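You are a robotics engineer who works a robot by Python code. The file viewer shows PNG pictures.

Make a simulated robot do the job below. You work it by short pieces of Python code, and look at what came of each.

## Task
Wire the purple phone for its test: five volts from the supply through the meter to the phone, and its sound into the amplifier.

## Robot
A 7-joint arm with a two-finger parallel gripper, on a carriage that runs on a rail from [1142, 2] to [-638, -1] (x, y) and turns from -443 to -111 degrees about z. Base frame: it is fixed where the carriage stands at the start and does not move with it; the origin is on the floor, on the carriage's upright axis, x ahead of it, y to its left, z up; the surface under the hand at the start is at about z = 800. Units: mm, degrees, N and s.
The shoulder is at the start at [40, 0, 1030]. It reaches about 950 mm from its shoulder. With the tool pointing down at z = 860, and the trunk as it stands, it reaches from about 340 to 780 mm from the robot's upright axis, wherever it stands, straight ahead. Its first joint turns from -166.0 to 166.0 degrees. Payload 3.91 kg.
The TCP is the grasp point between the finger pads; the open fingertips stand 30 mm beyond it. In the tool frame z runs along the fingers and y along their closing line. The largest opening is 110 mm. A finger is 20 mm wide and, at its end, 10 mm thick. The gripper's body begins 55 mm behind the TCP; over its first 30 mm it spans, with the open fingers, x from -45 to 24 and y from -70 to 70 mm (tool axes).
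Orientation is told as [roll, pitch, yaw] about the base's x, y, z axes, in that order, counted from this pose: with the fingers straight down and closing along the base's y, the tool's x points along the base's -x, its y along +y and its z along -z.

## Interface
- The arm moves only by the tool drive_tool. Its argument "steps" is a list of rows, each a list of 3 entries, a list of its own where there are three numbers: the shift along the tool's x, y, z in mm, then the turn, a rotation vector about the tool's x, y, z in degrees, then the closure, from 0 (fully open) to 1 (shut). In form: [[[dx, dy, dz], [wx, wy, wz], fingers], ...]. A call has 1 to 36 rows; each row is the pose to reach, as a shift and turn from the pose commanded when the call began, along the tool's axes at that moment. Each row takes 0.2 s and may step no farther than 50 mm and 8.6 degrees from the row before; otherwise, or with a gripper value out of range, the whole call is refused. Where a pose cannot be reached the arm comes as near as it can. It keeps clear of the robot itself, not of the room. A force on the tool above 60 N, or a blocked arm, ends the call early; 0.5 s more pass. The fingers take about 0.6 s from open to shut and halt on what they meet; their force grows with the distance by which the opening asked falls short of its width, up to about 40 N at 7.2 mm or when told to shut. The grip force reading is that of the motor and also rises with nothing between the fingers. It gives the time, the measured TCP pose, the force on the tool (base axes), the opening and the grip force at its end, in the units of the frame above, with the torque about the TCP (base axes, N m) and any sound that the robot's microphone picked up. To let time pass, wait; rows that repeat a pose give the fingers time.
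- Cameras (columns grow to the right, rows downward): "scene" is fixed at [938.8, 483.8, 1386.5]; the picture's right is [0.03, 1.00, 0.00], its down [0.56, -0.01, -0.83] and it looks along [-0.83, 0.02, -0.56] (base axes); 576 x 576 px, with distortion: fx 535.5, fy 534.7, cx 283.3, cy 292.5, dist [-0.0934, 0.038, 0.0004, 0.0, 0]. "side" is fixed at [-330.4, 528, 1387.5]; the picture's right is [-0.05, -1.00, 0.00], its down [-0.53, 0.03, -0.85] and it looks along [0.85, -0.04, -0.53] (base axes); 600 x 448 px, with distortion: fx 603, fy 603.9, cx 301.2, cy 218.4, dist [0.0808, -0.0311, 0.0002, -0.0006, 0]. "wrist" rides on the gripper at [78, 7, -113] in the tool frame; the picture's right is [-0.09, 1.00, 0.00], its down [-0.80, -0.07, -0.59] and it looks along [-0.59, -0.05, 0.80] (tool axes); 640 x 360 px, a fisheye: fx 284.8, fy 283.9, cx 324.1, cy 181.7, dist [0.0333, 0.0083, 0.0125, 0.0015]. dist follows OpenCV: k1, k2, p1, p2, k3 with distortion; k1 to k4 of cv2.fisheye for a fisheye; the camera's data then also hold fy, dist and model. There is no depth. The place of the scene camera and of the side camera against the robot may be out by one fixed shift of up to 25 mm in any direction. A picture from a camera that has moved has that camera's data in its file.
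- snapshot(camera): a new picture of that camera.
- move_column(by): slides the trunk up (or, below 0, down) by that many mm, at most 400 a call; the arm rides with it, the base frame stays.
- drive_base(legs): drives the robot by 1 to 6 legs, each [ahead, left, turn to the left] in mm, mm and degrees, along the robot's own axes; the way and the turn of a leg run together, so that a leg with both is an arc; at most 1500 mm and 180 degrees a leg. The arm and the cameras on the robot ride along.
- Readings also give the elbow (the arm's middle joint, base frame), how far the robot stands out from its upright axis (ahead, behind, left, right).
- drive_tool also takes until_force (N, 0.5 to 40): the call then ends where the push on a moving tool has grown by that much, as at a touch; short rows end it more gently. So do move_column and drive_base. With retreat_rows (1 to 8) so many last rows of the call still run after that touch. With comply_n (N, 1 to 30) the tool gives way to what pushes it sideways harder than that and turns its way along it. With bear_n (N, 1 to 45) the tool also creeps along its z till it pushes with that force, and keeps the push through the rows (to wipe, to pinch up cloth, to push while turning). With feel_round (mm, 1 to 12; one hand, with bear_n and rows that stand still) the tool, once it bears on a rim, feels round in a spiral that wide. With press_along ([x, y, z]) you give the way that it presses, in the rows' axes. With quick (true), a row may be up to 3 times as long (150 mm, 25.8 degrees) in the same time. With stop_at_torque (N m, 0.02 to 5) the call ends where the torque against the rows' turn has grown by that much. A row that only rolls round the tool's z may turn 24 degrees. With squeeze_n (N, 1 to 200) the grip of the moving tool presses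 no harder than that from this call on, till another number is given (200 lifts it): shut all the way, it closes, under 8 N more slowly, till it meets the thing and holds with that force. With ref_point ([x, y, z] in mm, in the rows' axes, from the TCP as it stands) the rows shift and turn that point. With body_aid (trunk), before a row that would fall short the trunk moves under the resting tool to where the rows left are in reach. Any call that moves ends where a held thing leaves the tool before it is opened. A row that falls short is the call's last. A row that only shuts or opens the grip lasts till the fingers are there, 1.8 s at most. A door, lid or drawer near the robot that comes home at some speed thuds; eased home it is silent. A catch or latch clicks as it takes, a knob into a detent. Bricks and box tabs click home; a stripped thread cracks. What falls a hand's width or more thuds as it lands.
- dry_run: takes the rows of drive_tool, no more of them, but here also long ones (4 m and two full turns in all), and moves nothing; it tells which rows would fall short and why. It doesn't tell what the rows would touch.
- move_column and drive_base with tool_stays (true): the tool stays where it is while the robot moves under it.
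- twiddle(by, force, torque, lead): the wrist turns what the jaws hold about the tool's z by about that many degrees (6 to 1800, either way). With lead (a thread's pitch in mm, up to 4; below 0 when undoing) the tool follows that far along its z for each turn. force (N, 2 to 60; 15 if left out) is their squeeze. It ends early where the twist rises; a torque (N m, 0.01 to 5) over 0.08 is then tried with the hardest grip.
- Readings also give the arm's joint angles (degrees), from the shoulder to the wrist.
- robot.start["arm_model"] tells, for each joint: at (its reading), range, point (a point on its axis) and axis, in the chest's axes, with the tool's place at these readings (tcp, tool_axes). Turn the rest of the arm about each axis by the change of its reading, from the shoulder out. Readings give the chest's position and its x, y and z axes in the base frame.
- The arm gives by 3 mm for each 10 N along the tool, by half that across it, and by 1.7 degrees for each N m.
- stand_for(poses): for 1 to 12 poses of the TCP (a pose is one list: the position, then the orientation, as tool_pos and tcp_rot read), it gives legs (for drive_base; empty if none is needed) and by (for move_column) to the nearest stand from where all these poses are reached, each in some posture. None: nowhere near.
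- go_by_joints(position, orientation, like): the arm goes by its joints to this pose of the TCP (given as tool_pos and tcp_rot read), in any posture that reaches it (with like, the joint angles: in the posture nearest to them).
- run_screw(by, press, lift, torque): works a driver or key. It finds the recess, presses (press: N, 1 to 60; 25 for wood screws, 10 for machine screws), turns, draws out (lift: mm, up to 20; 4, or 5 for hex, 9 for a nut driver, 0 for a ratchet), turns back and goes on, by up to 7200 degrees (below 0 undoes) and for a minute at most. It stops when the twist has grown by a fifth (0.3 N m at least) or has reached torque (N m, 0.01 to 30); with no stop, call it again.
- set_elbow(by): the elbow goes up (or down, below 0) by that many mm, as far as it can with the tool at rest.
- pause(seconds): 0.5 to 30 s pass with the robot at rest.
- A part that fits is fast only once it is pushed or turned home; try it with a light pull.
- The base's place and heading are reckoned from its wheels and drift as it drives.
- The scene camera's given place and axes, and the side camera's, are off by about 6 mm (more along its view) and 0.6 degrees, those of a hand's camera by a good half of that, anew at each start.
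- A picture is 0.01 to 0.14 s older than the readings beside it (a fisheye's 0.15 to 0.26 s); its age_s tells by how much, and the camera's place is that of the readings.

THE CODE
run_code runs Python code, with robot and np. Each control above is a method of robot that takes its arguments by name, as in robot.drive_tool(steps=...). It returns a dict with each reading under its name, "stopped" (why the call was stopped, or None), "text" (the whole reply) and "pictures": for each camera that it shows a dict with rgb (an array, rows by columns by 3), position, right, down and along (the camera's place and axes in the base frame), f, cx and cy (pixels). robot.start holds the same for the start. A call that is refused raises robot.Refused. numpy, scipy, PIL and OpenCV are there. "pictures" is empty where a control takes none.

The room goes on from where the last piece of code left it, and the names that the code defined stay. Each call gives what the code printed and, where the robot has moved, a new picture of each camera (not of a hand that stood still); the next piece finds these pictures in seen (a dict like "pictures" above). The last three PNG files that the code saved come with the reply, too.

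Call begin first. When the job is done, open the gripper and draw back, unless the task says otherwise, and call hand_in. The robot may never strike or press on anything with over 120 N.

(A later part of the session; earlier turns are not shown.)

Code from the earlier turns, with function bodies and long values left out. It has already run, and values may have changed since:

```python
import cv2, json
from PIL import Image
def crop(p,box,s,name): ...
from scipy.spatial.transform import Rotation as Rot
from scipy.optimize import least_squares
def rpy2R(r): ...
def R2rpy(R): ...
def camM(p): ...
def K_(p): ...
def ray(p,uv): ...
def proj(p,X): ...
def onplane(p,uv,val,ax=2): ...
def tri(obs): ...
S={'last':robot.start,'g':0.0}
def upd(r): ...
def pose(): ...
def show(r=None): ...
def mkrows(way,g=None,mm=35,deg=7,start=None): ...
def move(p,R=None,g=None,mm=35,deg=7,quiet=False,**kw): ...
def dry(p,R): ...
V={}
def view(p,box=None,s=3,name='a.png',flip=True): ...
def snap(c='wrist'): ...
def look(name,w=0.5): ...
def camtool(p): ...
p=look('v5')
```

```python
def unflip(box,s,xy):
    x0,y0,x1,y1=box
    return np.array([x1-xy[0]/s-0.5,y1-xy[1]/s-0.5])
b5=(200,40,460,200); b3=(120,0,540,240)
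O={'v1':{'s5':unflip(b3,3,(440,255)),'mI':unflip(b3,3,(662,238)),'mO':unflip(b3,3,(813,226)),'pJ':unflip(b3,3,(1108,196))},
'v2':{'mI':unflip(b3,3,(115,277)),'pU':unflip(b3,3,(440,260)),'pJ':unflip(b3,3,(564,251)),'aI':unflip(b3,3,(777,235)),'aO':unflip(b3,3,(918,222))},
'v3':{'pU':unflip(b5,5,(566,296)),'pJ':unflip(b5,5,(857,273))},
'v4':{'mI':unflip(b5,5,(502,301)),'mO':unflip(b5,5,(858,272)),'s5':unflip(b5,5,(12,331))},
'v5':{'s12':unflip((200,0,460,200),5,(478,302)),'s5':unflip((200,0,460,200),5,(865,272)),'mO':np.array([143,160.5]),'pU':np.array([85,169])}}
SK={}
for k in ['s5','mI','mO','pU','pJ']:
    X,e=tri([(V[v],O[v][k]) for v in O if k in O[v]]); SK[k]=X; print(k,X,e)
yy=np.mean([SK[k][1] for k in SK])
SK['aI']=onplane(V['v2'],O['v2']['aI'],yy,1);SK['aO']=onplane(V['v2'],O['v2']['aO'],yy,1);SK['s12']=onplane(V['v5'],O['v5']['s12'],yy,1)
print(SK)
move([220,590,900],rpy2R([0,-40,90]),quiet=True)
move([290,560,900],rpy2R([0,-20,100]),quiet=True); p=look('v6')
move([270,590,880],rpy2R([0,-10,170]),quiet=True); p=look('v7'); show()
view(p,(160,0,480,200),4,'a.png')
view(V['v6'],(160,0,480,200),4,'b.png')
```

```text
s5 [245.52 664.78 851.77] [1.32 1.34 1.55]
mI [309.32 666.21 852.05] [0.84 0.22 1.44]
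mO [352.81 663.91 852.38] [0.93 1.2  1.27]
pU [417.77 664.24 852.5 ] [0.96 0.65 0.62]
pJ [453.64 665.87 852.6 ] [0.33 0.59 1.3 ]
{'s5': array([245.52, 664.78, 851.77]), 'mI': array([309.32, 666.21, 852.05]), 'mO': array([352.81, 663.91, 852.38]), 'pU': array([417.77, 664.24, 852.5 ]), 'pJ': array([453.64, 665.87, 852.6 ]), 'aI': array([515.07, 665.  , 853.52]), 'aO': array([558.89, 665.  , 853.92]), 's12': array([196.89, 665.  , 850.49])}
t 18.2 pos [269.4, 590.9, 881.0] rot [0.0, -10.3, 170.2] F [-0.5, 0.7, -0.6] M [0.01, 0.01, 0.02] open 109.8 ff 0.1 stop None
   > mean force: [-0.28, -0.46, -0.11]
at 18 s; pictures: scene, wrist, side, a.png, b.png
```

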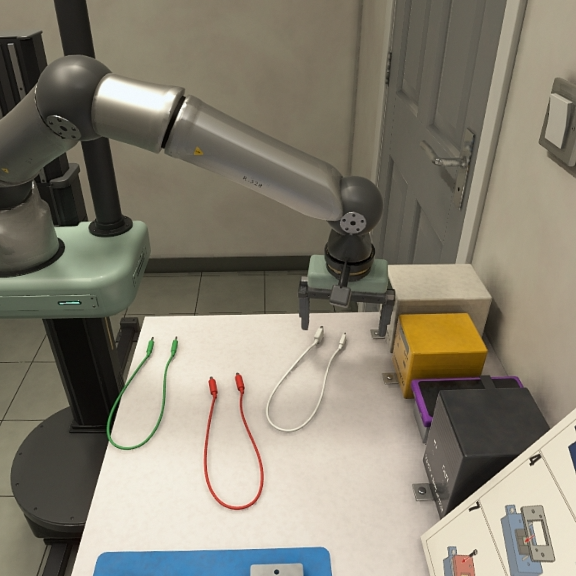

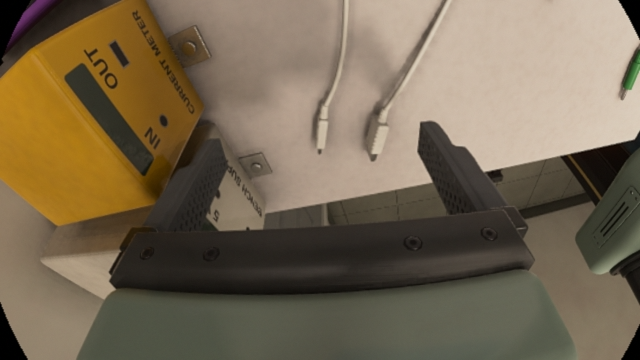

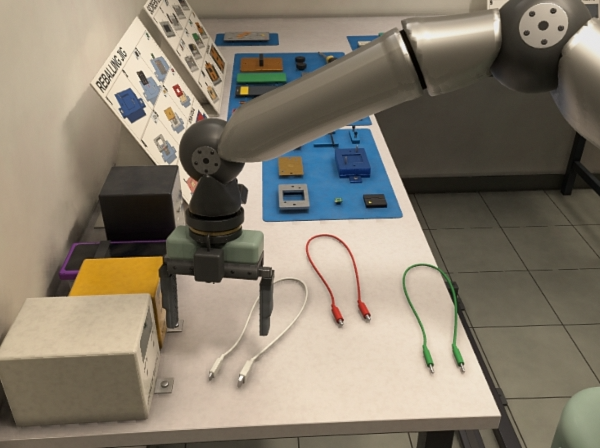

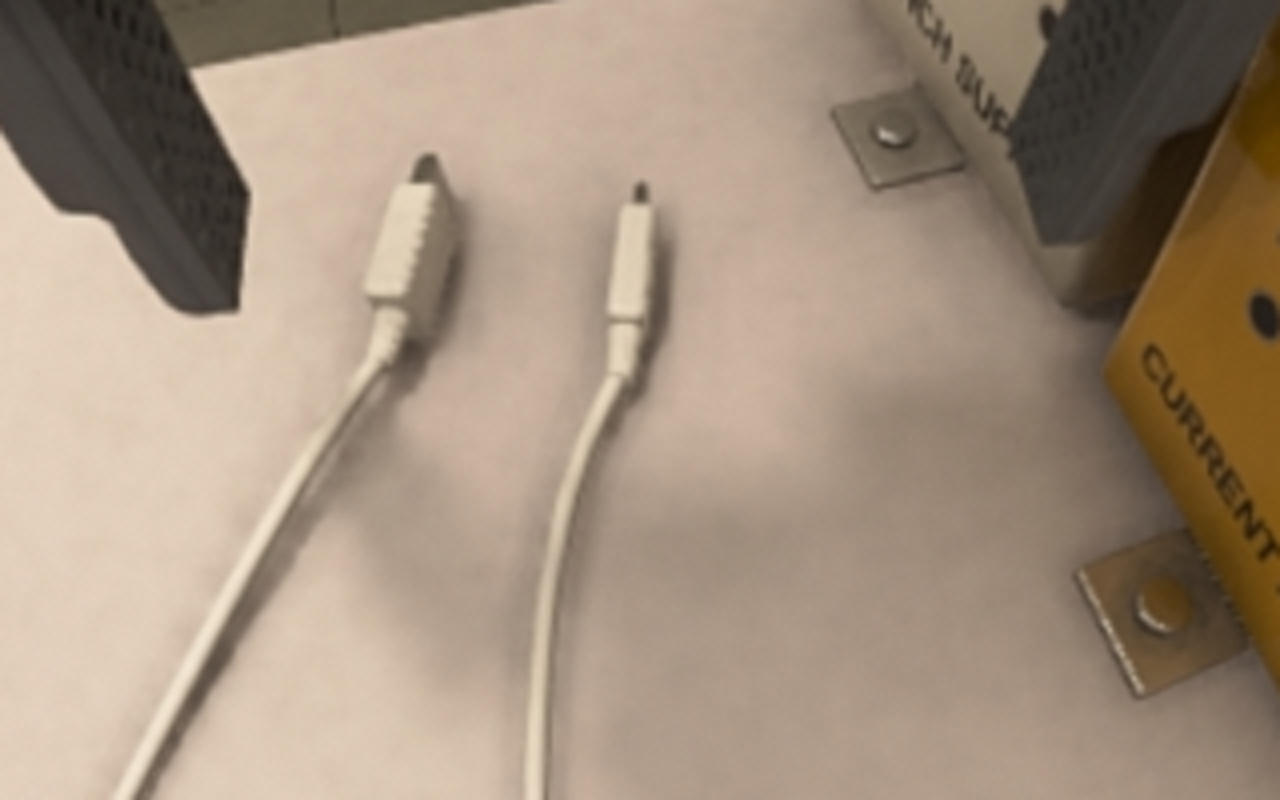

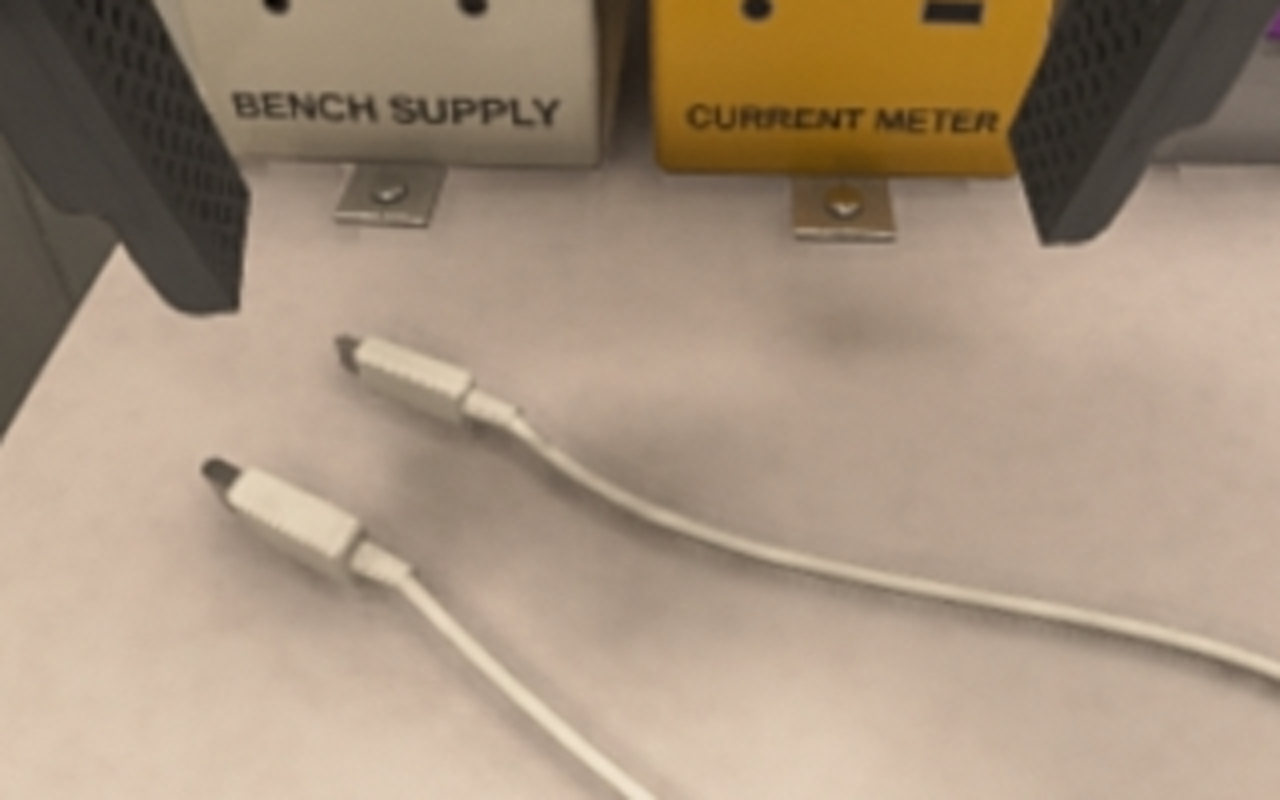

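```python
move([280,540,980],rpy2R([0,-10,170]),quiet=True)
move([280,480,980],rpy2R([0,-15,130]),quiet=True)
r=upd(robot.drive_base(legs=[[150,0,0]])); print(r['text'])
for p_,o in [([515,650,880],[0,-15,90]),([245,650,880],[0,-15,90]),([255,272,831],[0,-15,175]),([345,385,831],[0,-15,190]),([240,555,831],[0,-15,160])]:
    dry(p_,rpy2R(o))
```

```text
t: 22.6
tool_pos: [427.5, 480.0, 978.7]
tcp_rot: [-0.4, -14.7, 130.0]
force: [-0.1, -0.3, -0.4]
moment: [0.0, 0.0, 0.01]
opening: 109.8
finger_force: 0.0
joint angles: [-28.0, 31.8, 40.8, 99.0, -8.9, 49.9, -61.5]
elbow: [374.5, 127.1, 1335.5]
trunk travel left (down, up): [-475.0, 115.0]
robot x, y, heading: [144.2, -2.2, 0.0]
stands out: [1205.0, 996.0, 536.0, 209.0]
chest position: [147.5, -0.0, 1028.8]
chest axes: [[1.0, 0.0, -0.0001], [0.0, 1.0, 0.0], [0.0001, 0.0, 1.0]]
every row is in reach
every row is in reach
would fall short: row 6 (row 6: the arm would meet the robot's body; short by 34.0 mm and 5.0 degrees; the last pose is in reach with the trunk moved by -100.0 mm; with body_aid the robot looks for a place from which the rows are in reach)
every row is in reach
every row is in reach
at 23 s; pictures: scene, wrist, side
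```

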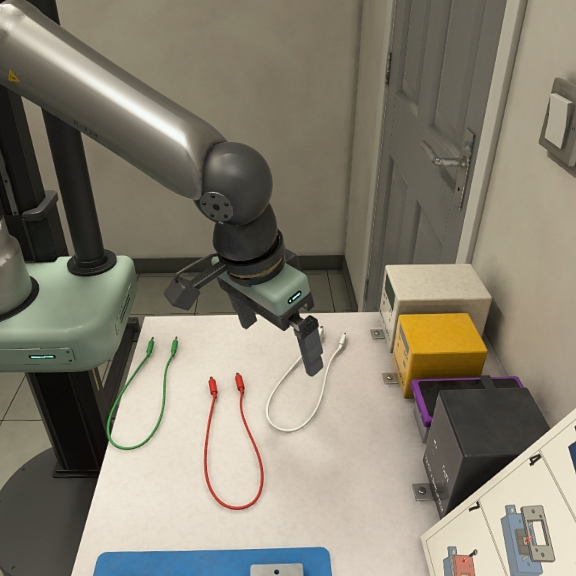

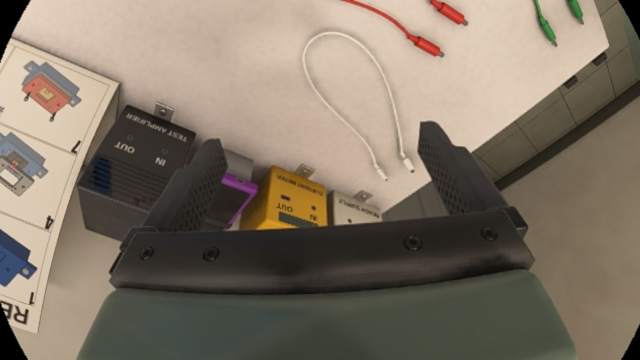

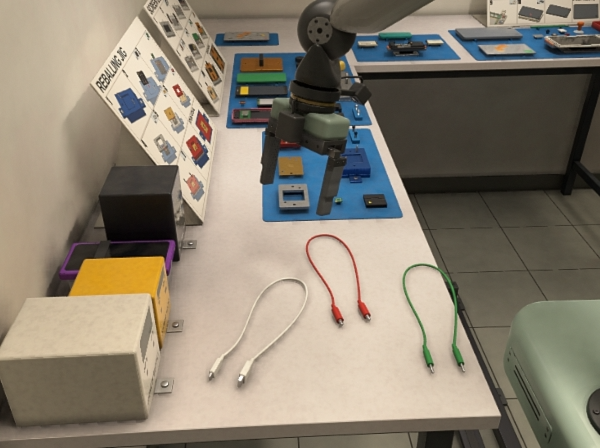

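```python
S['cmd']=pose(); LOG=[]
def resid():
    p,R=pose(); pc,Rc=S['cmd']
    return np.r_[p-pc,Rot.from_matrix(R@Rc.T).as_rotvec(degrees=True)]
def show(r=None):
    r=r or S['last']
    print('t',r['t'],'pos',r['tool_pos'],'rot',r['tcp_rot'],'F',r['force'],'M',r['moment'],'open',r['opening'],'ff',r['finger_force'],'stop',r['stopped'],'res',resid())
    for l in r['text'].split('\n'):
        if l.split(':')[0] not in ('t','tool_pos','tcp_rot','force','moment','opening','finger_force','joint angles','elbow','trunk travel left (down, up)','robot x, y, heading','stands out','chest position','chest axes',"joints allow a turn about the tool's z of"): print('   >',l)
def row2pose(row,start):
    p0,Rs=start
    return p0+Rs@np.array(row[0]), Rs@Rot.from_rotvec(row[1],degrees=True).as_matrix()
def path(way,g=None,mm=35,deg=7,quiet=False,hold=0,**kw):
    if g is not None: S['g']=g
    st=S['cmd']; rows=mkrows(way,mm=mm,deg=deg,start=st); rows+= [rows[-1]]*hold
    poses=[row2pose(r,st) for r in rows]
    for i in range(0,len(poses),36):
        p0,Rs=S['cmd']; ch=poses[i:i+36]
        rr=[[[float(x) for x in Rs.T@(p-p0)],[float(x) for x in Rot.from_matrix(Rs.T@R).as_rotvec(degrees=True)],float(S['g'])] for p,R in ch]
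        r=upd(robot.drive_tool(steps=rr,**kw))
        if r['stopped'] or 'short' in r['text'] or 'bear_n' in kw or 'comply_n' in kw:
            S['cmd']=pose(); show(); return r
        S['cmd']=ch[-1]
    if not quiet: show()
    return r
def move(p=None,R=None,**kw):
    if R is None: R=S['cmd'][1]
    if p is None: p=S['cmd'][0]
    return path([(np.array(p,float),R)],**kw)
def rel(d,**kw): return move(S['cmd'][0]+np.array(d,float),**kw)
def snap(c='wrist'):
    r=robot.snapshot(camera=c); p=dict(r['pictures'][c])
    p['tp'],p['tR']=pose(); p['cp'],p['cR']=S['cmd']; p['open']=S['last']['opening']
    return p
CAL=[([400,560,930],[0,-15,120]),([400,580,900],[0,-15,90]),([480,620,890],[0,-15,90]),([520,610,890],[0,-30,70]),([420,610,890],[0,-35,65]),([330,600,900],[0,-35,65]),([330,620,885],[0,-15,90]),([250,620,885],[0,-15,90]),([260,590,900],[20,-30,90]),([350,590,900],[-20,-30,90]),([380,590,900],[0,-40,120]),([300,590,900],[0,0,110]),([400,540,930],[0,-45,90])]
for i,(p_,o) in enumerate(CAL):
    move(p_,rpy2R(o),quiet=True); p=look('c%d'%i)
    print(i,resid(),p['cR'].T@(p['position']-p['cp']),camtool(p)[0])
```

```text
0 [0.5  0.4  2.7  0.3  0.28 0.23] [  78.45    5.57 -114.61] [  78.44    6.77 -112.56]
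1 [-0.2   1.2   1.1   0.2   0.19  0.15] [  77.43    5.5  -113.61] [  78.47    5.88 -113.11]
2 [2.5  1.   0.9  0.2  0.19 0.15] [  78.95    4.9  -114.12] [  79.74    7.98 -113.76]
3 [ 0.    2.1   0.8   0.19 -0.07  0.1 ] [  77.69    7.37 -113.21] [  79.4     6.87 -113.78]
4 [ 1.4   0.6   1.6   0.09 -0.04  0.1 ] [  76.82    5.69 -113.24] [  78.47    6.93 -112.72]
5 [ 1.5   0.2   1.    0.09 -0.04  0.1 ] [  76.68    6.35 -113.02] [  77.72    7.85 -112.8 ]
6 [ 0.9   2.    0.2  -0.    0.1   0.13] [  78.12    6.6  -114.52] [  80.09    7.89 -114.83]
7 [-0.9  -0.6   1.1   0.    0.1  -0.07] [  77.5     4.9  -114.15] [  77.21    4.02 -112.92]
8 [ 0.1   0.6   0.9  -0.1   0.09  0.35] [  77.41    6.03 -113.93] [  78.72    6.74 -113.17]
9 [-0.3   1.3   1.   -0.1   0.26  0.05] [  76.1     5.32 -113.45] [  77.97    5.54 -112.95]
10 [-0.6   1.8   1.   -0.24  0.22 -0.04] [  77.38    5.41 -113.1 ] [  79.67    5.88 -113.37]
11 [-0.4   0.7   1.8  -0.06 -0.13  0.1 ] [  77.65    6.23 -114.3 ] [  78.63    6.04 -112.37]
12 [-0.2   1.6  -1.7   0.2   0.07 -0.03] [  76.72    6.2  -110.95] [  76.26    5.96 -113.54]
at 48 s; pictures: scene, wrist, side
```

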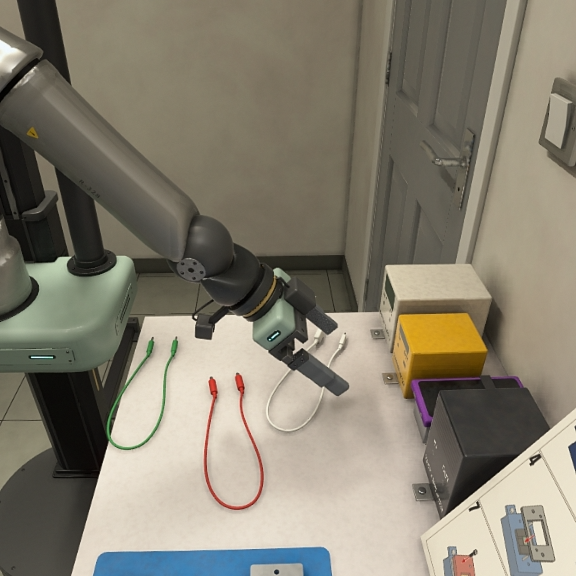

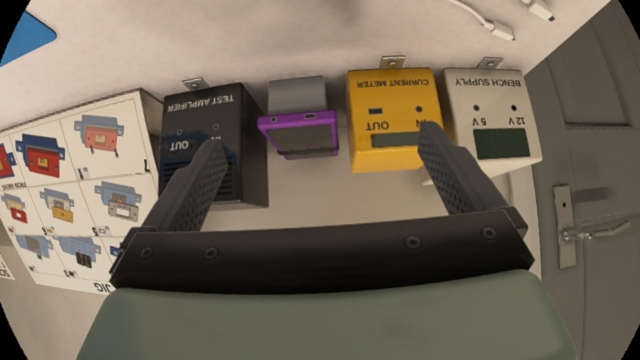

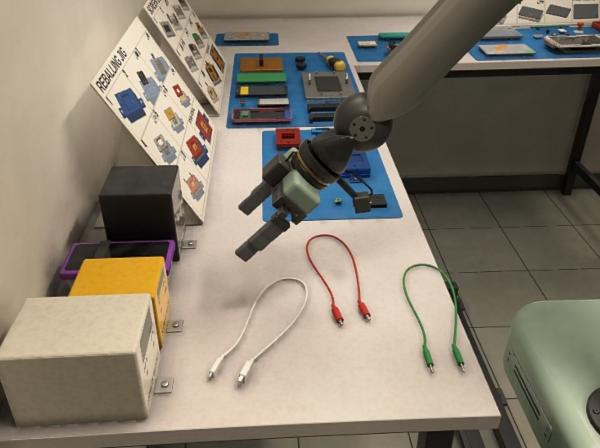

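```python
def rect(p,o,ex,ey,w,h,s):
    u,v=np.meshgrid((np.arange(int(w*s))+.5)/s,(np.arange(int(h*s))+.5)/s)
    X=np.array(o,float)+u.reshape(-1,1)*np.array(ex,float)+v.reshape(-1,1)*np.array(ey,float)
    uv=proj(p,X).astype(np.float32).reshape(u.shape+(2,))
    return cv2.remap(p['rgb'],uv[...,0],uv[...,1],cv2.INTER_CUBIC)
ims=[rect(V['c%d'%i],[160,665,885],[1,0,0],[0,0,-1],430,90,2) for i in range(13)]
ims.append(np.zeros_like(ims[0]))
Image.fromarray(np.hstack([np.vstack(ims[:7]),np.vstack(ims[7:])])).save('a.png')
```

```text
at 48 s; pictures: a.png
```

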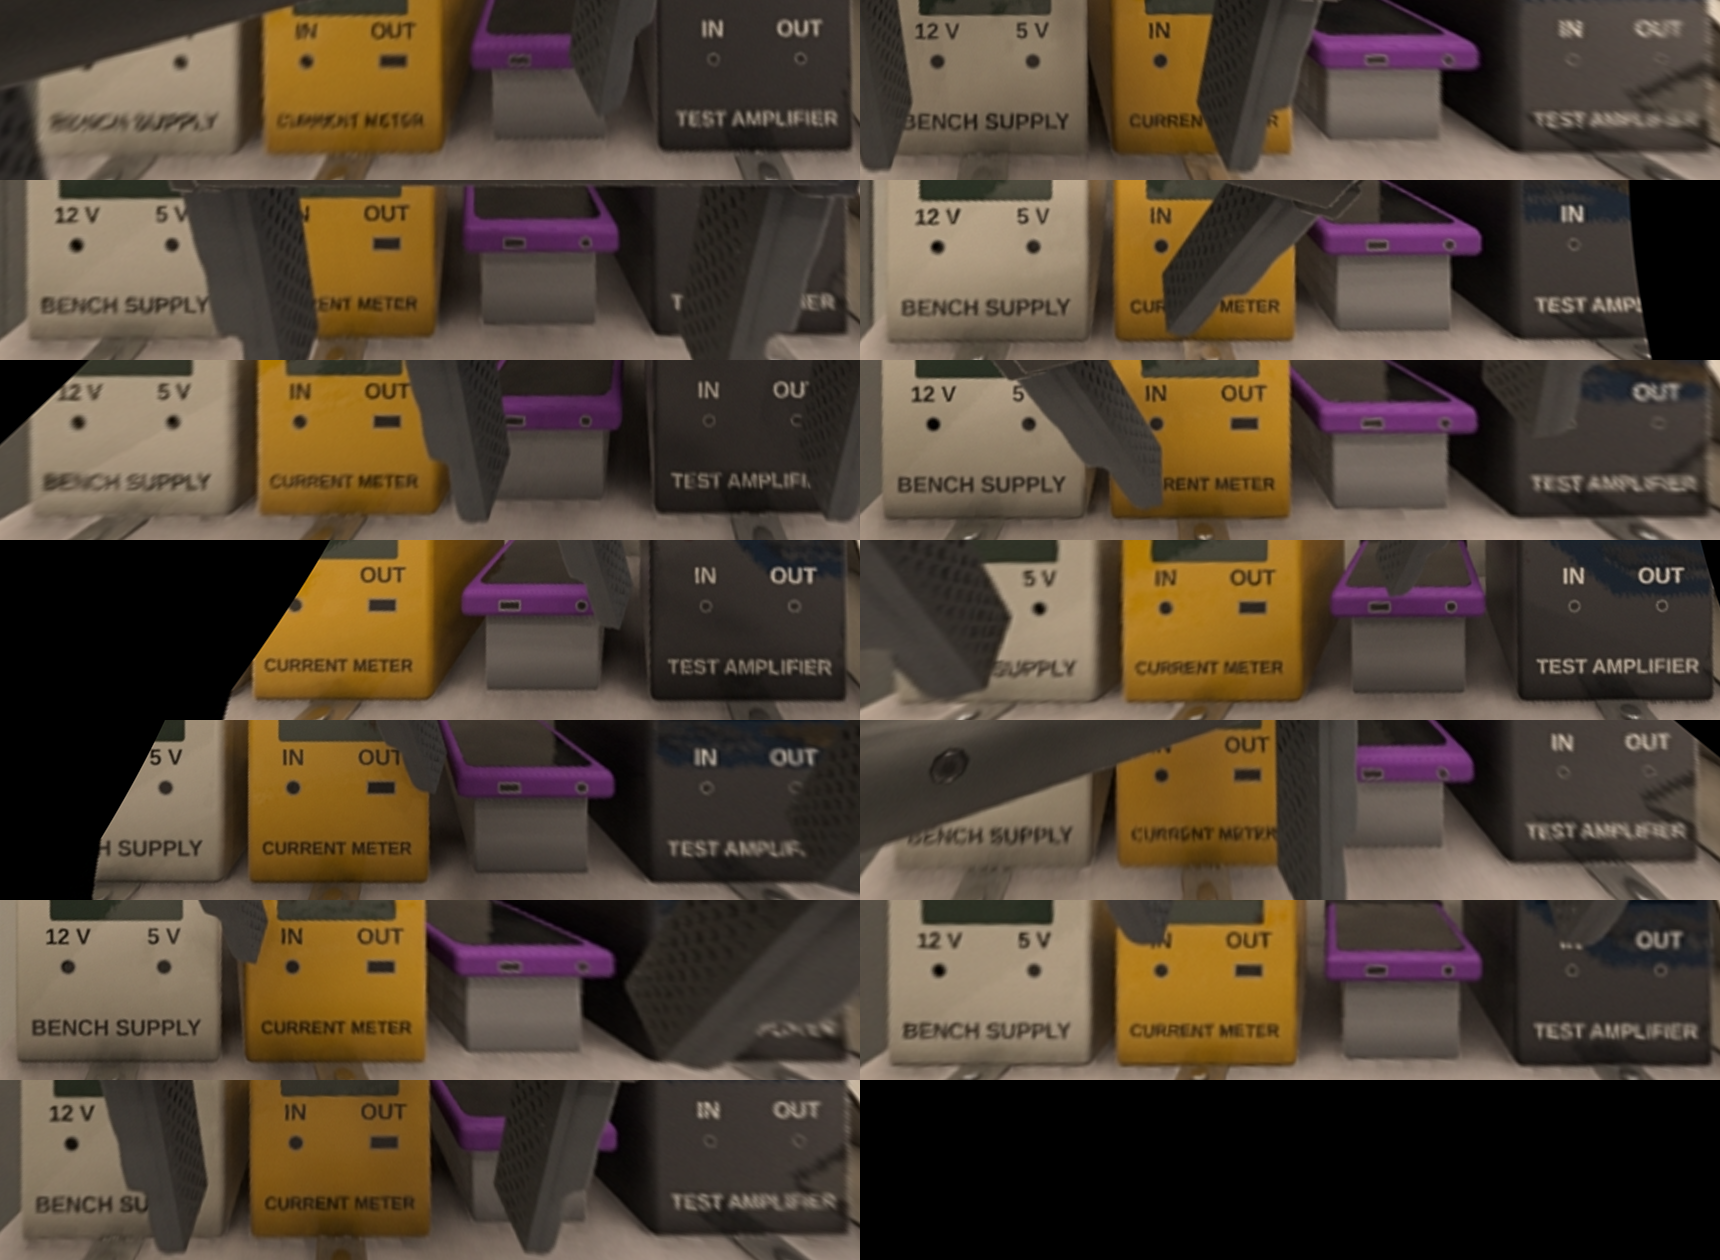

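```python
SS=4
def gray(im): return cv2.cvtColor(im,cv2.COLOR_RGB2GRAY).astype(np.float32)
def patch(p,X,w,h): return gray(rect(p,[X[0]-w/2,X[1],X[2]+h/2],[1,0,0],[0,0,-1],w,h,SS))
def refine_sym(p,X,w,h):
    # centre of point symmetry
    X=np.array(X,float)
    for it in range(3):
        a=patch(p,X,w+6,h+6); t=patch(p,X,w,h)[::-1,::-1].copy()
        d,sc_=peak(cv2.matchTemplate(a,t,cv2.TM_CCOEFF_NORMED))
        X=X+np.array([d[0],0,-d[1]])/2
    return X,sc_
def peak(m):
    _,mx,_,(i,j)=cv2.minMaxLoc(m)
    if i in(0,m.shape[1]-1) or j in (0,m.shape[0]-1): return np.zeros(2),0
    di=.5*(m[j,i-1]-m[j,i+1])/(m[j,i-1]-2*m[j,i]+m[j,i+1]); dj=.5*(m[j-1,i]-m[j+1,i])/(m[j-1,i]-2*m[j,i]+m[j+1,i])
    return np.array([i+di-(m.shape[1]-1)/2,j+dj-(m.shape[0]-1)/2])/SS,mx
def rc(i,x,y): return np.array([160+(x-860*(i//7))/2,665,885-(y-180*(i%7))/2])
FE={}
def addf(n,v,X,w,h,sym=False):
    if sym: X,s=refine_sym(V[v],X,w,h); print(n,X,s)
    FE[n]=dict(X=np.array(X,float),w=w,h=h,T=patch(V[v],X,w,h))
addf('s12','v5',onplane(V['v5'],O['v5']['s12'],665,1),12,12,True)
addf('s5','v5',onplane(V['v5'],O['v5']['s5'],665,1),12,12,True)
addf('mI','v4',onplane(V['v4'],O['v4']['mI'],665,1),12,12,True)
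addf('mO','v4',onplane(V['v4'],O['v4']['mO'],665,1),18,11,True)
addf('pU','v3',onplane(V['v3'],O['v3']['pU'],665,1),15,8,True)
addf('pJ','v3',onplane(V['v3'],O['v3']['pJ'],665,1),9,8,True)
addf('aI','c10',rc(10,1574,606),10,10,True)
addf('aO','c10',rc(10,1662,606),10,10,True)
for n,v,i,x,y in [('t12','c8',8,937,217),('t5','c8',8,1033,217),('tBE','c8',8,925,307),('tLY','c8',8,1050,307),('tIN','c4',4,293,757),('tOUT','c3',3,382,575),('tCU','c5',5,282,1027),('tER','c5',5,392,1027),('taIN','c10',10,1573,576),('taOUT','c10',10,1660,576),('tTE','c10',10,1558,666),('tIER','c10',10,1680,666)]:
    addf(n,v,rc(i,x,y),22,14)
def match(p,n,X=None,rng=7):
    f=FE[n]; X=f['X'] if X is None else X
    uv=proj(p,X)
    if not(8<uv[0]<632 and 8<uv[1]<230): return None,0
    a=patch(p,X,f['w']+2*rng,f['h']+2*rng)
    d,s=peak(cv2.matchTemplate(a,f['T'],cv2.TM_CCOEFF_NORMED))
    return proj(p,X+np.array([d[0],0,-d[1]])),s
OBS=[]
for i in range(13):
    p=V['c%d'%i]; l=[]
    for n in FE:
        uv,s=match(p,n)
        if s>0.8: OBS.append((i,n,uv)); l.append(n)
    print(i,l)
names=list(FE)
Cn=np.mean([camM(V['c%d'%i])@V['c%d'%i]['tR'] for i in range(13)],0); u_,_,v_=np.linalg.svd(Cn); Cn=u_@v_
def mkcam(p,tp,tR,cpos,cM):
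    q=dict(p); M=cM@tR.T; q['position']=tp+tR@cpos; q['right'],q['down'],q['along']=M; return q
def unpack(x):
    cpos=x[:3]; cM=Cn@Rot.from_rotvec(x[3:6],degrees=True).as_matrix(); off=x[6:12]; d=x[12:12+78].reshape(13,6); Xs=x[90:].reshape(-1,3)
    return cpos,cM,off,d,Xs
def fun(x):
    cpos,cM,off,d,Xs=unpack(x); r=[]; cams=[]
    for i in range(13):
        p=V['c%d'%i]
        tp=p['cp']+off[:3]+d[i,:3]; tR=Rot.from_rotvec(off[3:]+d[i,3:],degrees=True).as_matrix()@p['cR']
        cams.append(mkcam(p,tp,tR,cpos,cM))
        r+=list(d[i,:3]/0.5)+list(d[i,3:]/0.12)
        r+=list((tp-p['tp'])/0.8)+list(Rot.from_matrix(tR@p['tR'].T).as_rotvec(degrees=True)/0.15)
    r+=list((cpos-[78,6.5,-113])/4)+list(x[3:6]/0.5)
    for i,n,uv in OBS: r+=list((proj(cams[i],Xs[names.index(n)])-uv)/0.25)
    return np.array(r)
x0=np.r_[78,6.5,-113,np.zeros(87),np.concatenate([FE[n]['X'] for n in names])]
sol=least_squares(fun,x0,loss='soft_l1',f_scale=2)
cpos,cM,off,d,Xs=unpack(sol.x)
print(cpos,sol.x[3:6],off); print(d); 
for n,X in zip(names,Xs): print(n,X)
rr=fun(sol.x)[162:]*0.25; print('rms px',rr.std(),np.abs(rr).max())
print('sd',np.sqrt(np.diag(np.linalg.inv(sol.jac.T@sol.jac)))[:12])
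```

```text
s12 [196.86 665.   850.33] 0.9662693738937378
s5 [245.16 665.   850.56] 0.9745465517044067
mI [308.52 665.   852.3 ] 0.9681428074836731
mO [352.48 665.   852.45] 0.9668649435043335
pU [418.04 665.   851.9 ] 0.9296320676803589
pJ [454.1  665.   852.05] 0.8380190134048462
aI [517.24 665.   851.9 ] 0.9785019755363464
aO [561.09 665.   852.09] 0.9654471278190613
0 ['s5', 'mI', 'mO', 'pU', 'aI', 'aO', 'tBE', 'tLY', 'tIN', 'tOUT', 'tER', 'taIN', 'taOUT', 'tTE', 'tIER']
1 ['s12', 's5', 'mO', 'pU', 'pJ', 't12', 'tBE', 'tLY', 'tOUT', 'tER', 'tIER']
2 ['s12', 's5', 'mI', 'mO', 'pJ', 'aI', 't5', 'tBE', 'tLY', 'tIN', 'tOUT', 'tCU', 'tER', 'taIN', 'tTE']
3 ['mO', 'pU', 'pJ', 'aI', 'aO', 'tOUT', 'tCU', 'tER', 'taIN', 'taOUT', 'tTE', 'tIER']
4 ['s5', 'mI', 'mO', 'pU', 'pJ', 'aI', 'tLY', 'tIN', 'tOUT', 'tCU', 'tER', 'taIN', 'taOUT', 'tTE']
5 ['s12', 's5', 'mI', 'mO', 'pU', 't12', 't5', 'tBE', 'tLY', 'tIN', 'tOUT', 'tCU', 'tER']
6 ['s12', 'mI', 'mO', 'aI', 'aO', 't12', 'tBE', 'tIN', 'tOUT', 'tCU', 'tER', 'taIN', 'taOUT', 'tTE', 'tIER']
7 ['s12', 's5', 'mI', 'pU', 'pJ', 't12', 't5', 'tBE', 'tLY', 'tIN', 'tCU', 'taIN', 'taOUT', 'tTE']
8 ['s12', 's5', 'mI', 'pU', 'pJ', 't12', 't5', 'tBE', 'tLY', 'tIN', 'tER', 'tTE']
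9 ['s12', 's5', 'mI', 'mO', 'pU', 't12', 'tBE', 'tLY', 'tIN', 'tOUT', 'tER', 'taOUT', 'tTE', 'tIER']
10 ['s5', 'mI', 'mO', 'pU', 'pJ', 'aI', 'aO', 't5', 'tLY', 'tIN', 'tOUT', 'tER', 'taIN', 'taOUT', 'tTE', 'tIER']
11 ['mI', 'mO', 'pU', 'pJ', 'tLY', 'tOUT', 'tCU', 'taIN', 'taOUT']
12 ['s12', 's5', 'mI', 'mO', 'pJ', 'aI', 'aO', 't12', 't5', 'tBE', 'tLY', 'tOUT', 'tCU', 'tER', 'taOUT', 'tTE', 'tIER']
[  76.83    8.29 -107.34] [0.39 0.38 0.1 ] [0.31 1.02 1.   0.07 0.09 0.1 ]
[[ 0.12  0.06  1.16  0.16  0.09  0.05]
 [ 0.09  0.48  0.43  0.11  0.03  0.02]
 [ 0.8  -0.46 -0.36  0.02 -0.    0.09]
 [-0.74  0.37 -0.48  0.03 -0.11  0.06]
 [ 0.8  -0.31  0.61  0.01 -0.08  0.03]
 [ 0.78  0.07 -0.04  0.03 -0.1   0.  ]
 [ 0.42  0.37 -0.47 -0.04  0.08 -0.08]
 [-0.29 -0.24  0.01 -0.02  0.08 -0.12]
 [-0.22 -0.42 -0.54 -0.1   0.04  0.15]
 [-0.37  0.03 -0.25 -0.09  0.2  -0.07]
 [-0.23  0.2  -0.06 -0.14  0.03 -0.04]
 [-0.9  -0.41  0.69 -0.04 -0.21  0.01]
 [-0.13  0.23 -0.24  0.08 -0.07 -0.1 ]]
s12 [193.66 670.21 848.92]
s5 [241.85 670.18 848.95]
mI [305.99 670.13 849.  ]
mO [350.06 670.07 849.02]
pU [414.02 669.99 849.13]
pJ [449.93 670.03 849.09]
aI [511.8  670.02 849.08]
aO [555.74 670.06 849.07]
t12 [193.16 670.54 863.88]
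t5 [241.57 670.57 863.7 ]
tBE [187.11 670.52 818.98]
tLY [249.99 670.55 818.7 ]
tIN [305.75 670.45 864.21]
tOUT [349.53 670.4  864.02]
tCU [300.66 670.51 819.01]
tER [355.47 670.47 819.02]
taIN [511.32 670.39 864.1 ]
taOUT [554.96 670.41 863.84]
tTE [503.52 670.55 818.9 ]
tIER [564.68 670.5  818.63]
rms px 0.049159088959259876 0.20844056300282432
sd [0.52 0.48 0.57 0.09 0.09 0.09 0.29 0.28 0.28 0.06 0.06 0.06]
at 48 s; pictures: none, as the robot has not moved
```

```python
CP,CM=cpos.copy(),cM.copy()
for n,X in zip(names,Xs): FE[n]['X']=X.copy()
SK={n:FE[n]['X'].copy() for n in names[:8]}
S['cmd']=(S['cmd'][0]+off[:3],Rot.from_rotvec(off[3:],degrees=True).as_matrix()@S['cmd'][1])
def fuse():
    p,R=pose(); pc,Rc=S['cmd']; e=resid()
    w=0.3 if np.abs(e[:3]).max()<3.5 else 1
    return pc+w*e[:3],Rot.from_rotvec(0.4*e[3:] if np.abs(e[3:]).max()<.7 else e[3:],degrees=True).as_matrix()@Rc
def snap(c='wrist'):
    r=robot.snapshot(camera=c); p=dict(r['pictures'][c])
    if c!='wrist': return p
    p['rp'],p['rR']=pose(); p['cp'],p['cR']=S['cmd']; p['open']=S['last']['opening']
    p['tp'],p['tR']=fuse()
    return mkcam(p,p['tp'],p['tR'],CP,CM)
def localize(p,thr=0.82,verbose=True):
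    obs=[]
    for n in FE:
        uv,s=match(p,n,rng=4)
        if s>thr: obs.append((n,uv))
    if len(obs)<3:
        print('few',obs); return p
    X=np.array([FE[n]['X'] for n,_ in obs]); U=np.array([u for _,u in obs])
    def cam(x):
        tp=p['tp']+x[:3]; tR=Rot.from_rotvec(x[3:],degrees=True).as_matrix()@p['tR']
        q=mkcam(p,tp,tR,CP,CM); q['tp'],q['tR']=tp,tR; return q
    f=lambda x: np.r_[((proj(cam(x),X)-U)/0.12).ravel(),x[:3]/0.8,x[3:]/0.2]
    s=least_squares(f,np.zeros(6),loss='cauchy',f_scale=3,x_scale=[1,1,1,.2,.2,.2])
    q=cam(s.x)
    if verbose: print('loc n',len(obs),'corr',s.x,'rms',(f(s.x)[:-6]*.12).std().round(2),'tp',q['tp'],'rpy',R2rpy(q['tR']),'tp-cmd',q['tp']-q['cp'])
    return q
def T2W(p,x): return p['tp']+np.array(x,float)@p['tR'].T
def W2T(p,X): return (np.array(X,float)-p['tp'])@p['tR']
def view(p,box=None,s=3,name='a.png',pts=None,lines=None,gain=1.0):
    im=p['rgb']
    if box is None: box=(0,0,im.shape[1],im.shape[0])
    x0,y0,x1,y1=box
    c=cv2.resize(np.ascontiguousarray(im[y0:y1,x0:x1]),None,fx=s,fy=s,interpolation=cv2.INTER_CUBIC)
    c=np.ascontiguousarray(np.clip(c[::-1,::-1]*gain,0,255).astype(np.uint8))
    f=lambda uv:(int(round((x1-0.5-uv[0])*s)),int(round((y1-0.5-uv[1])*s)))
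    for X in (pts if pts is not None else []): cv2.drawMarker(c,f(proj(p,X)),(0,255,255),cv2.MARKER_CROSS,9,1)
    for A,B in (lines or []): cv2.line(c,f(proj(p,A)),f(proj(p,B)),(0,255,255),1,cv2.LINE_AA)
    if name: Image.fromarray(c).save(name)
    return c
move([400,560,930],rpy2R([0,-15,100]),g=0.75,hold=3); p=localize(look('f1'))
h=p['open']/2
view(p,(220,60,440,240),5,'a.png',pts=[T2W(p,[a,b,c]) for a in(-10,10) for b in(-h,h) for c in (30,0)],gain=1.5)
move([390,420,900],rpy2R([0,-10,150]),quiet=True); look('r1')
move([360,405,870],rpy2R([0,-10,190]),quiet=True); look('r2')
view(V['r1'],(200,0,460,200),4,'b.png');view(V['r2'],(200,0,460,200),4,'c.png')
```

```text
t 49.4 pos [399.8, 559.5, 931.1] rot [0.1, -15.0, 100.0] F [0.7, 0.3, 0.7] M [0.02, 0.02, -0.02] open 27.8 ff 0.0 stop None res [-0.2  -0.5   1.1  -0.02  0.1   0.03]
   > mean force: [0.07, -0.34, 0.43]
loc n 14 corr [ 0.07 -0.03 -0.61  0.04  0.12  0.02] rms 0.04 tp [399.98 559.85 929.72] rpy [  0.15 -15.06  99.99] tp-cmd [-0.02 -0.15 -0.28]
at 55 s; pictures: scene, wrist, side, a.png, b.png, c.png
```

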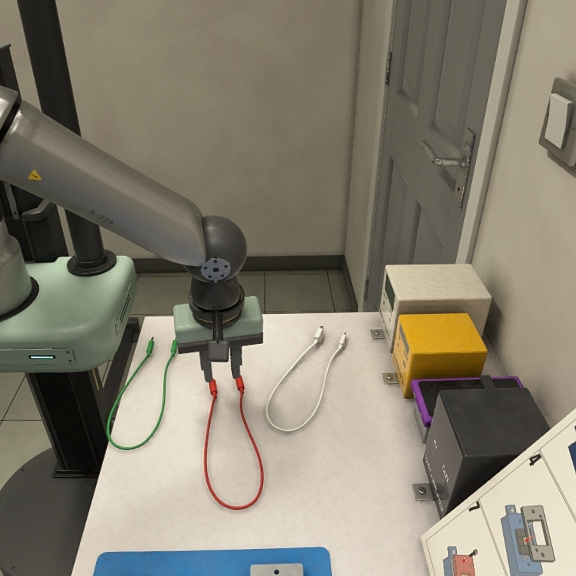

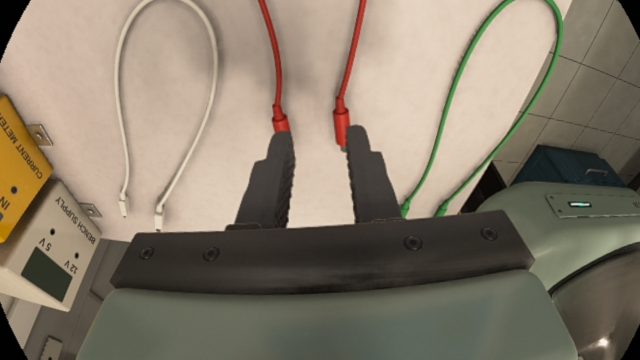

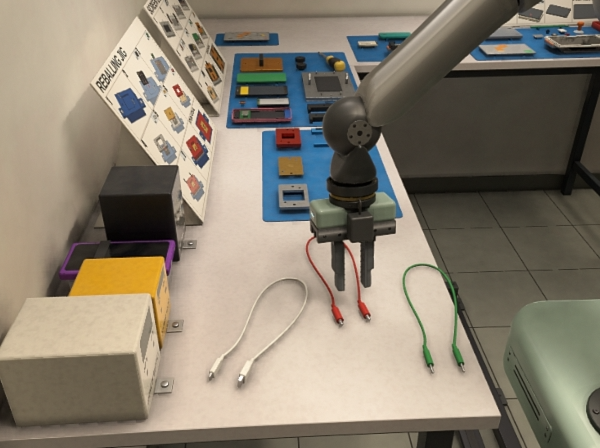

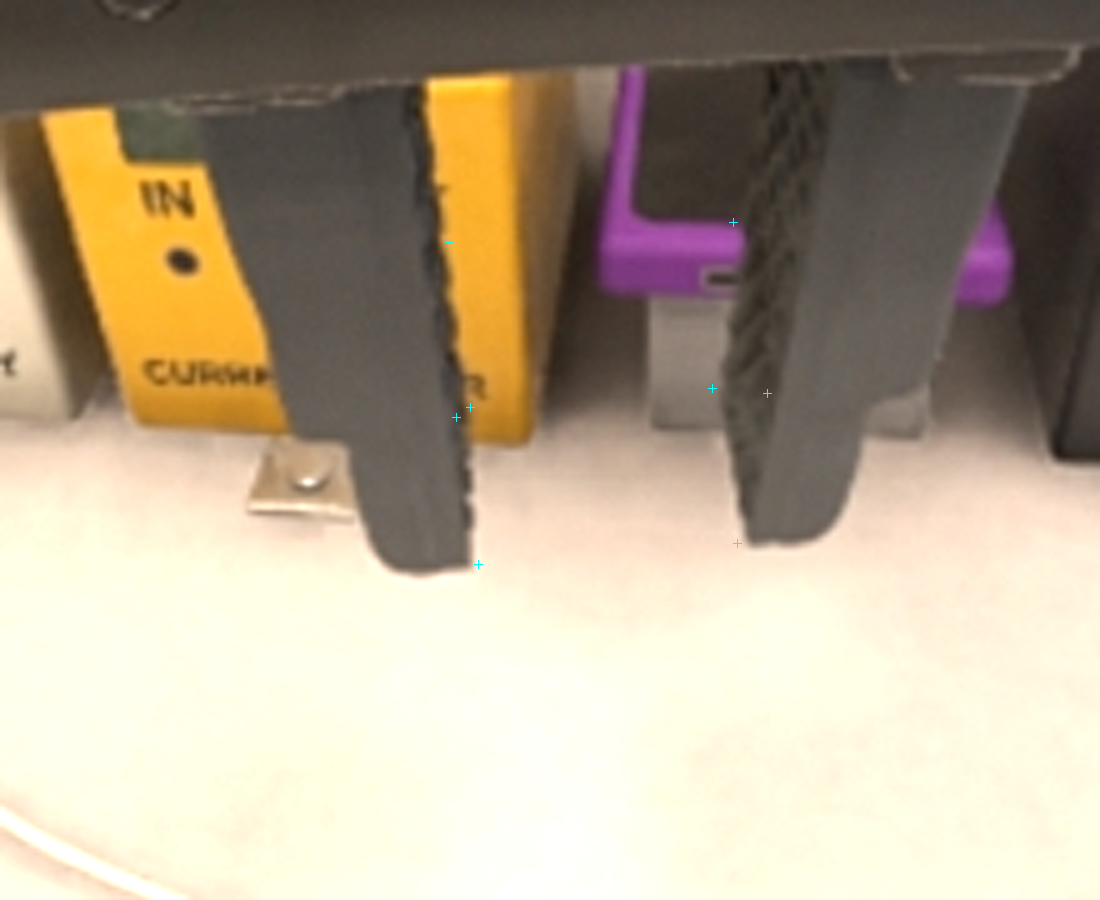

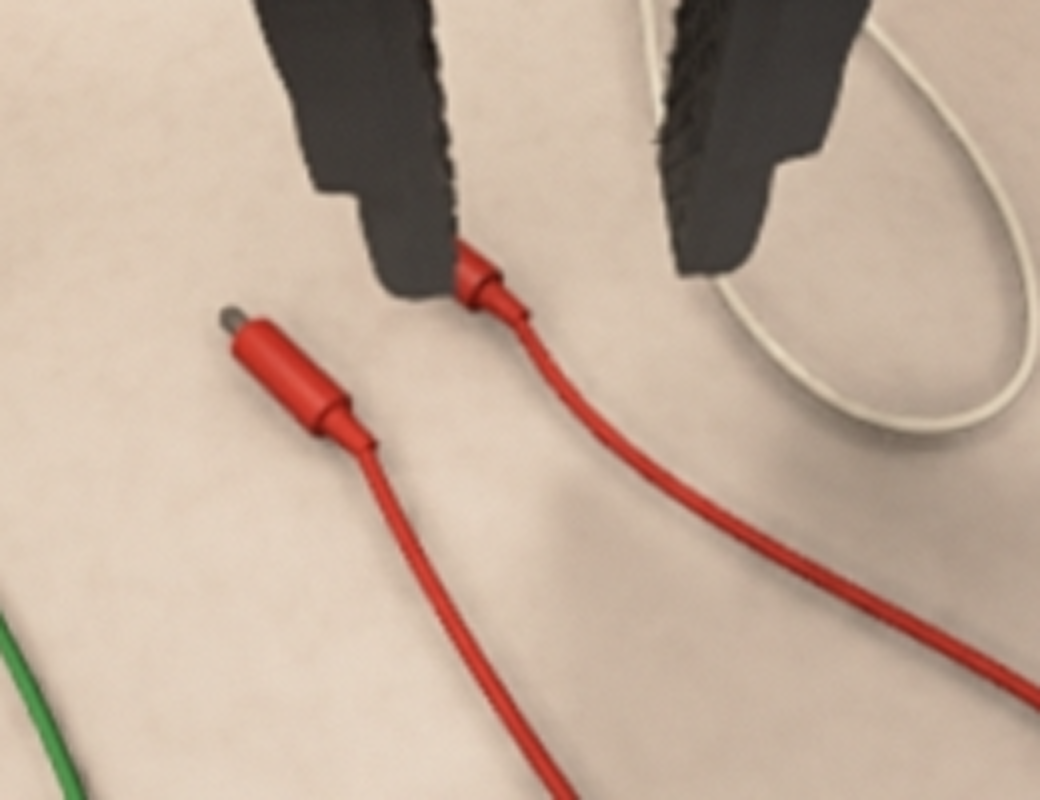

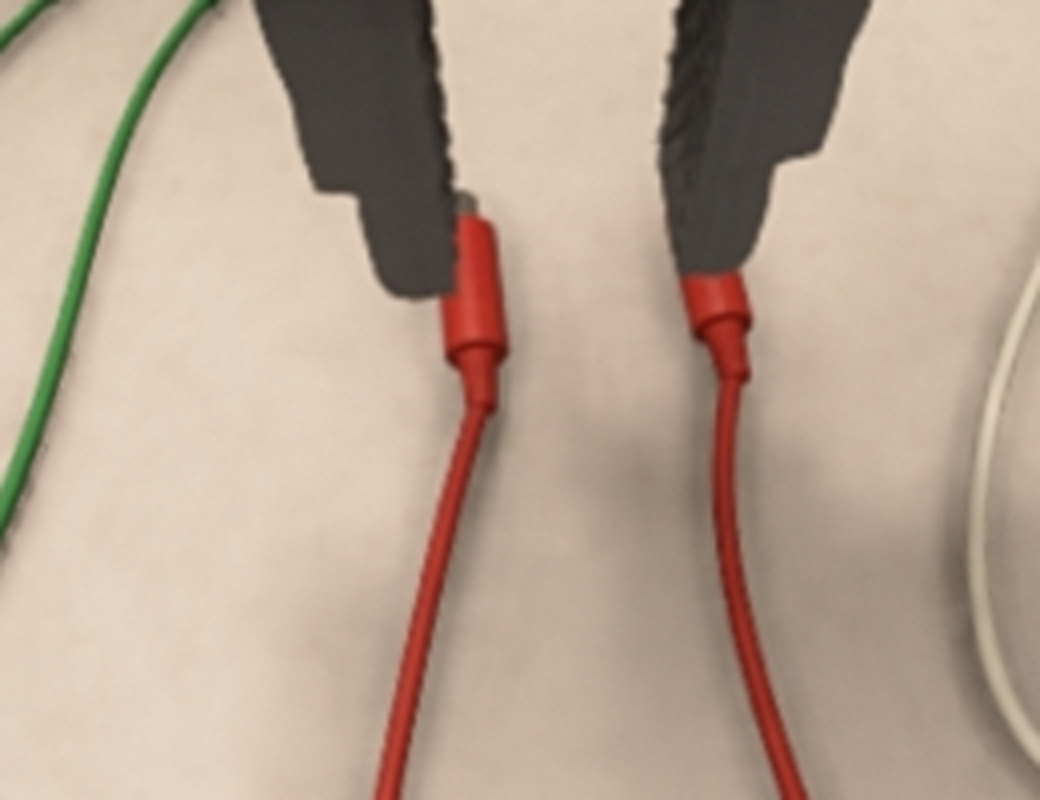

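```python
move([400,470,900],rpy2R([0,0,140]),quiet=True)
move([490,560,845],rpy2R([0,0,90]),quiet=True)
p=localize(look('t0'))
r=move([490,560,824],mm=1.5,until_force=2.5)
p=localize(look('t1')); show()
rel([0,0,50])
```

```text
few [('tBE', array([617.78, 228.12]))]
t 62.0 pos [490.9, 560.6, 830.4] rot [0.1, 0.3, 90.2] F [0.7, -0.1, 0.9] M [0.0, 0.01, 0.02] open 27.8 ff 0.0 stop stopped in row 12: the force on the tool changed by as much as was asked; the commanded pose now lies on the row's line, as far along as the tool got res [0. 0. 0. 0. 0. 0.]
   > stopped in row 12: the force on the tool changed by as much as was asked; the commanded pose now lies on the row's line, as far along as the tool got
few []
t 62.5 pos [488.2, 560.5, 830.2] rot [0.1, 0.2, 90.2] F [-0.3, 0.5, 0.4] M [-0.03, -0.01, -0.01] open 27.8 ff 0.0 stop None res [-2.7 -0.1 -0.2  0.1  0.  -0. ]
   > mean force: [-0.08, -0.24, -0.04]
t 63.4 pos [490.1, 559.4, 879.5] rot [0.0, 0.3, 90.1] F [-0.5, 0.5, 0.0] M [0.02, 0.0, 0.01] open 27.8 ff 0.0 stop None res [-0.8 -1.2 -0.9  0.  -0.1 -0.1]
at 63 s; pictures: scene, wrist, side
```

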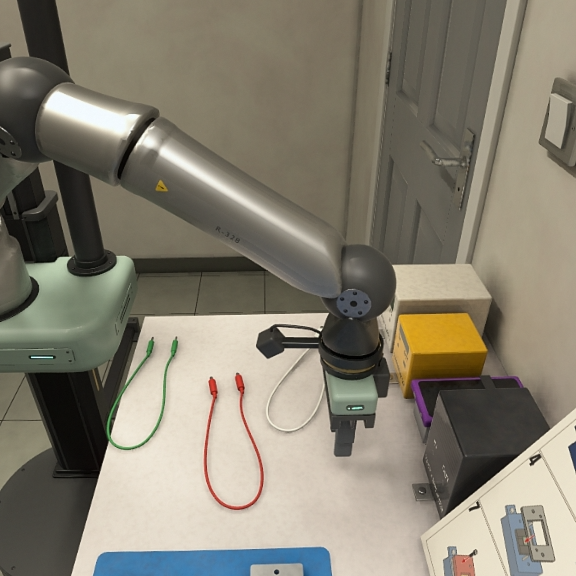

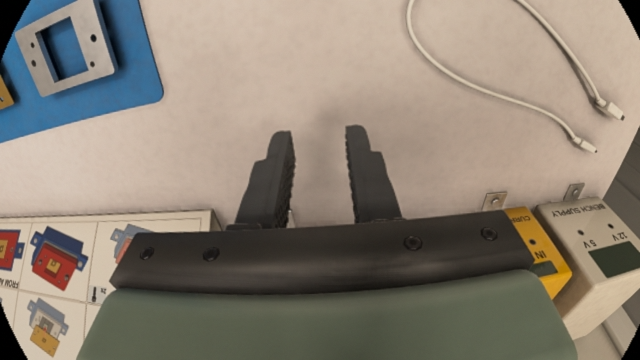

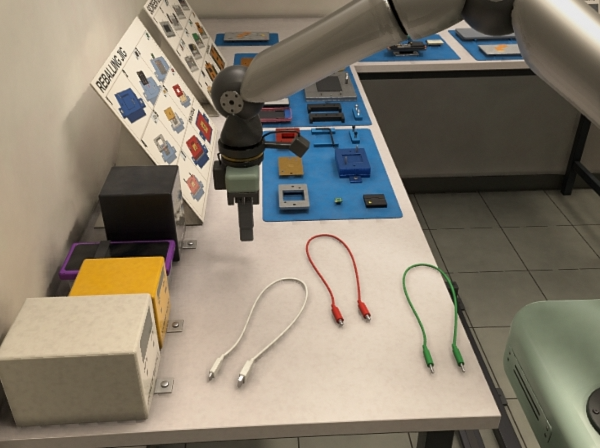

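```python
S['n']=2
_path0=path
def path(way,**kw):
    r=_path0(way,**kw)
    e=resid()
    if np.abs(e).max()<1e-6: S['n']=1
    elif np.linalg.norm(r['force'])<2.0 and not S.get('nofilt'):
        S['n']=min(S['n']+1,8); k=1/S['n']
        S['cmd']=(S['cmd'][0]+k*e[:3],Rot.from_rotvec(k*e[3:],degrees=True).as_matrix()@S['cmd'][1])
    return r
move([400,560,900],rpy2R([0,-20,90]),g=0.3,quiet=True)
move([235,585,860],rpy2R([0,-35,75]),quiet=True); V['w1']=localize(look('w1'))
view(V['w1'],(240,30,420,170),7,'a.png')
move([235,550,900],rpy2R([0,-35,60]),quiet=True)
dry([225,545,850],rpy2R([0,-35,-15]))
```

```text
loc n 4 corr [-1.22 -0.25 -0.39 -0.02 -0.09  0.06] rms 0.03 tp [233.82 584.63 859.66] rpy [ -0.21 -35.08  75.13] tp-cmd [-1.28 -0.24 -0.79]
every row is in reach
at 69 s; pictures: scene, wrist, side, a.png
```

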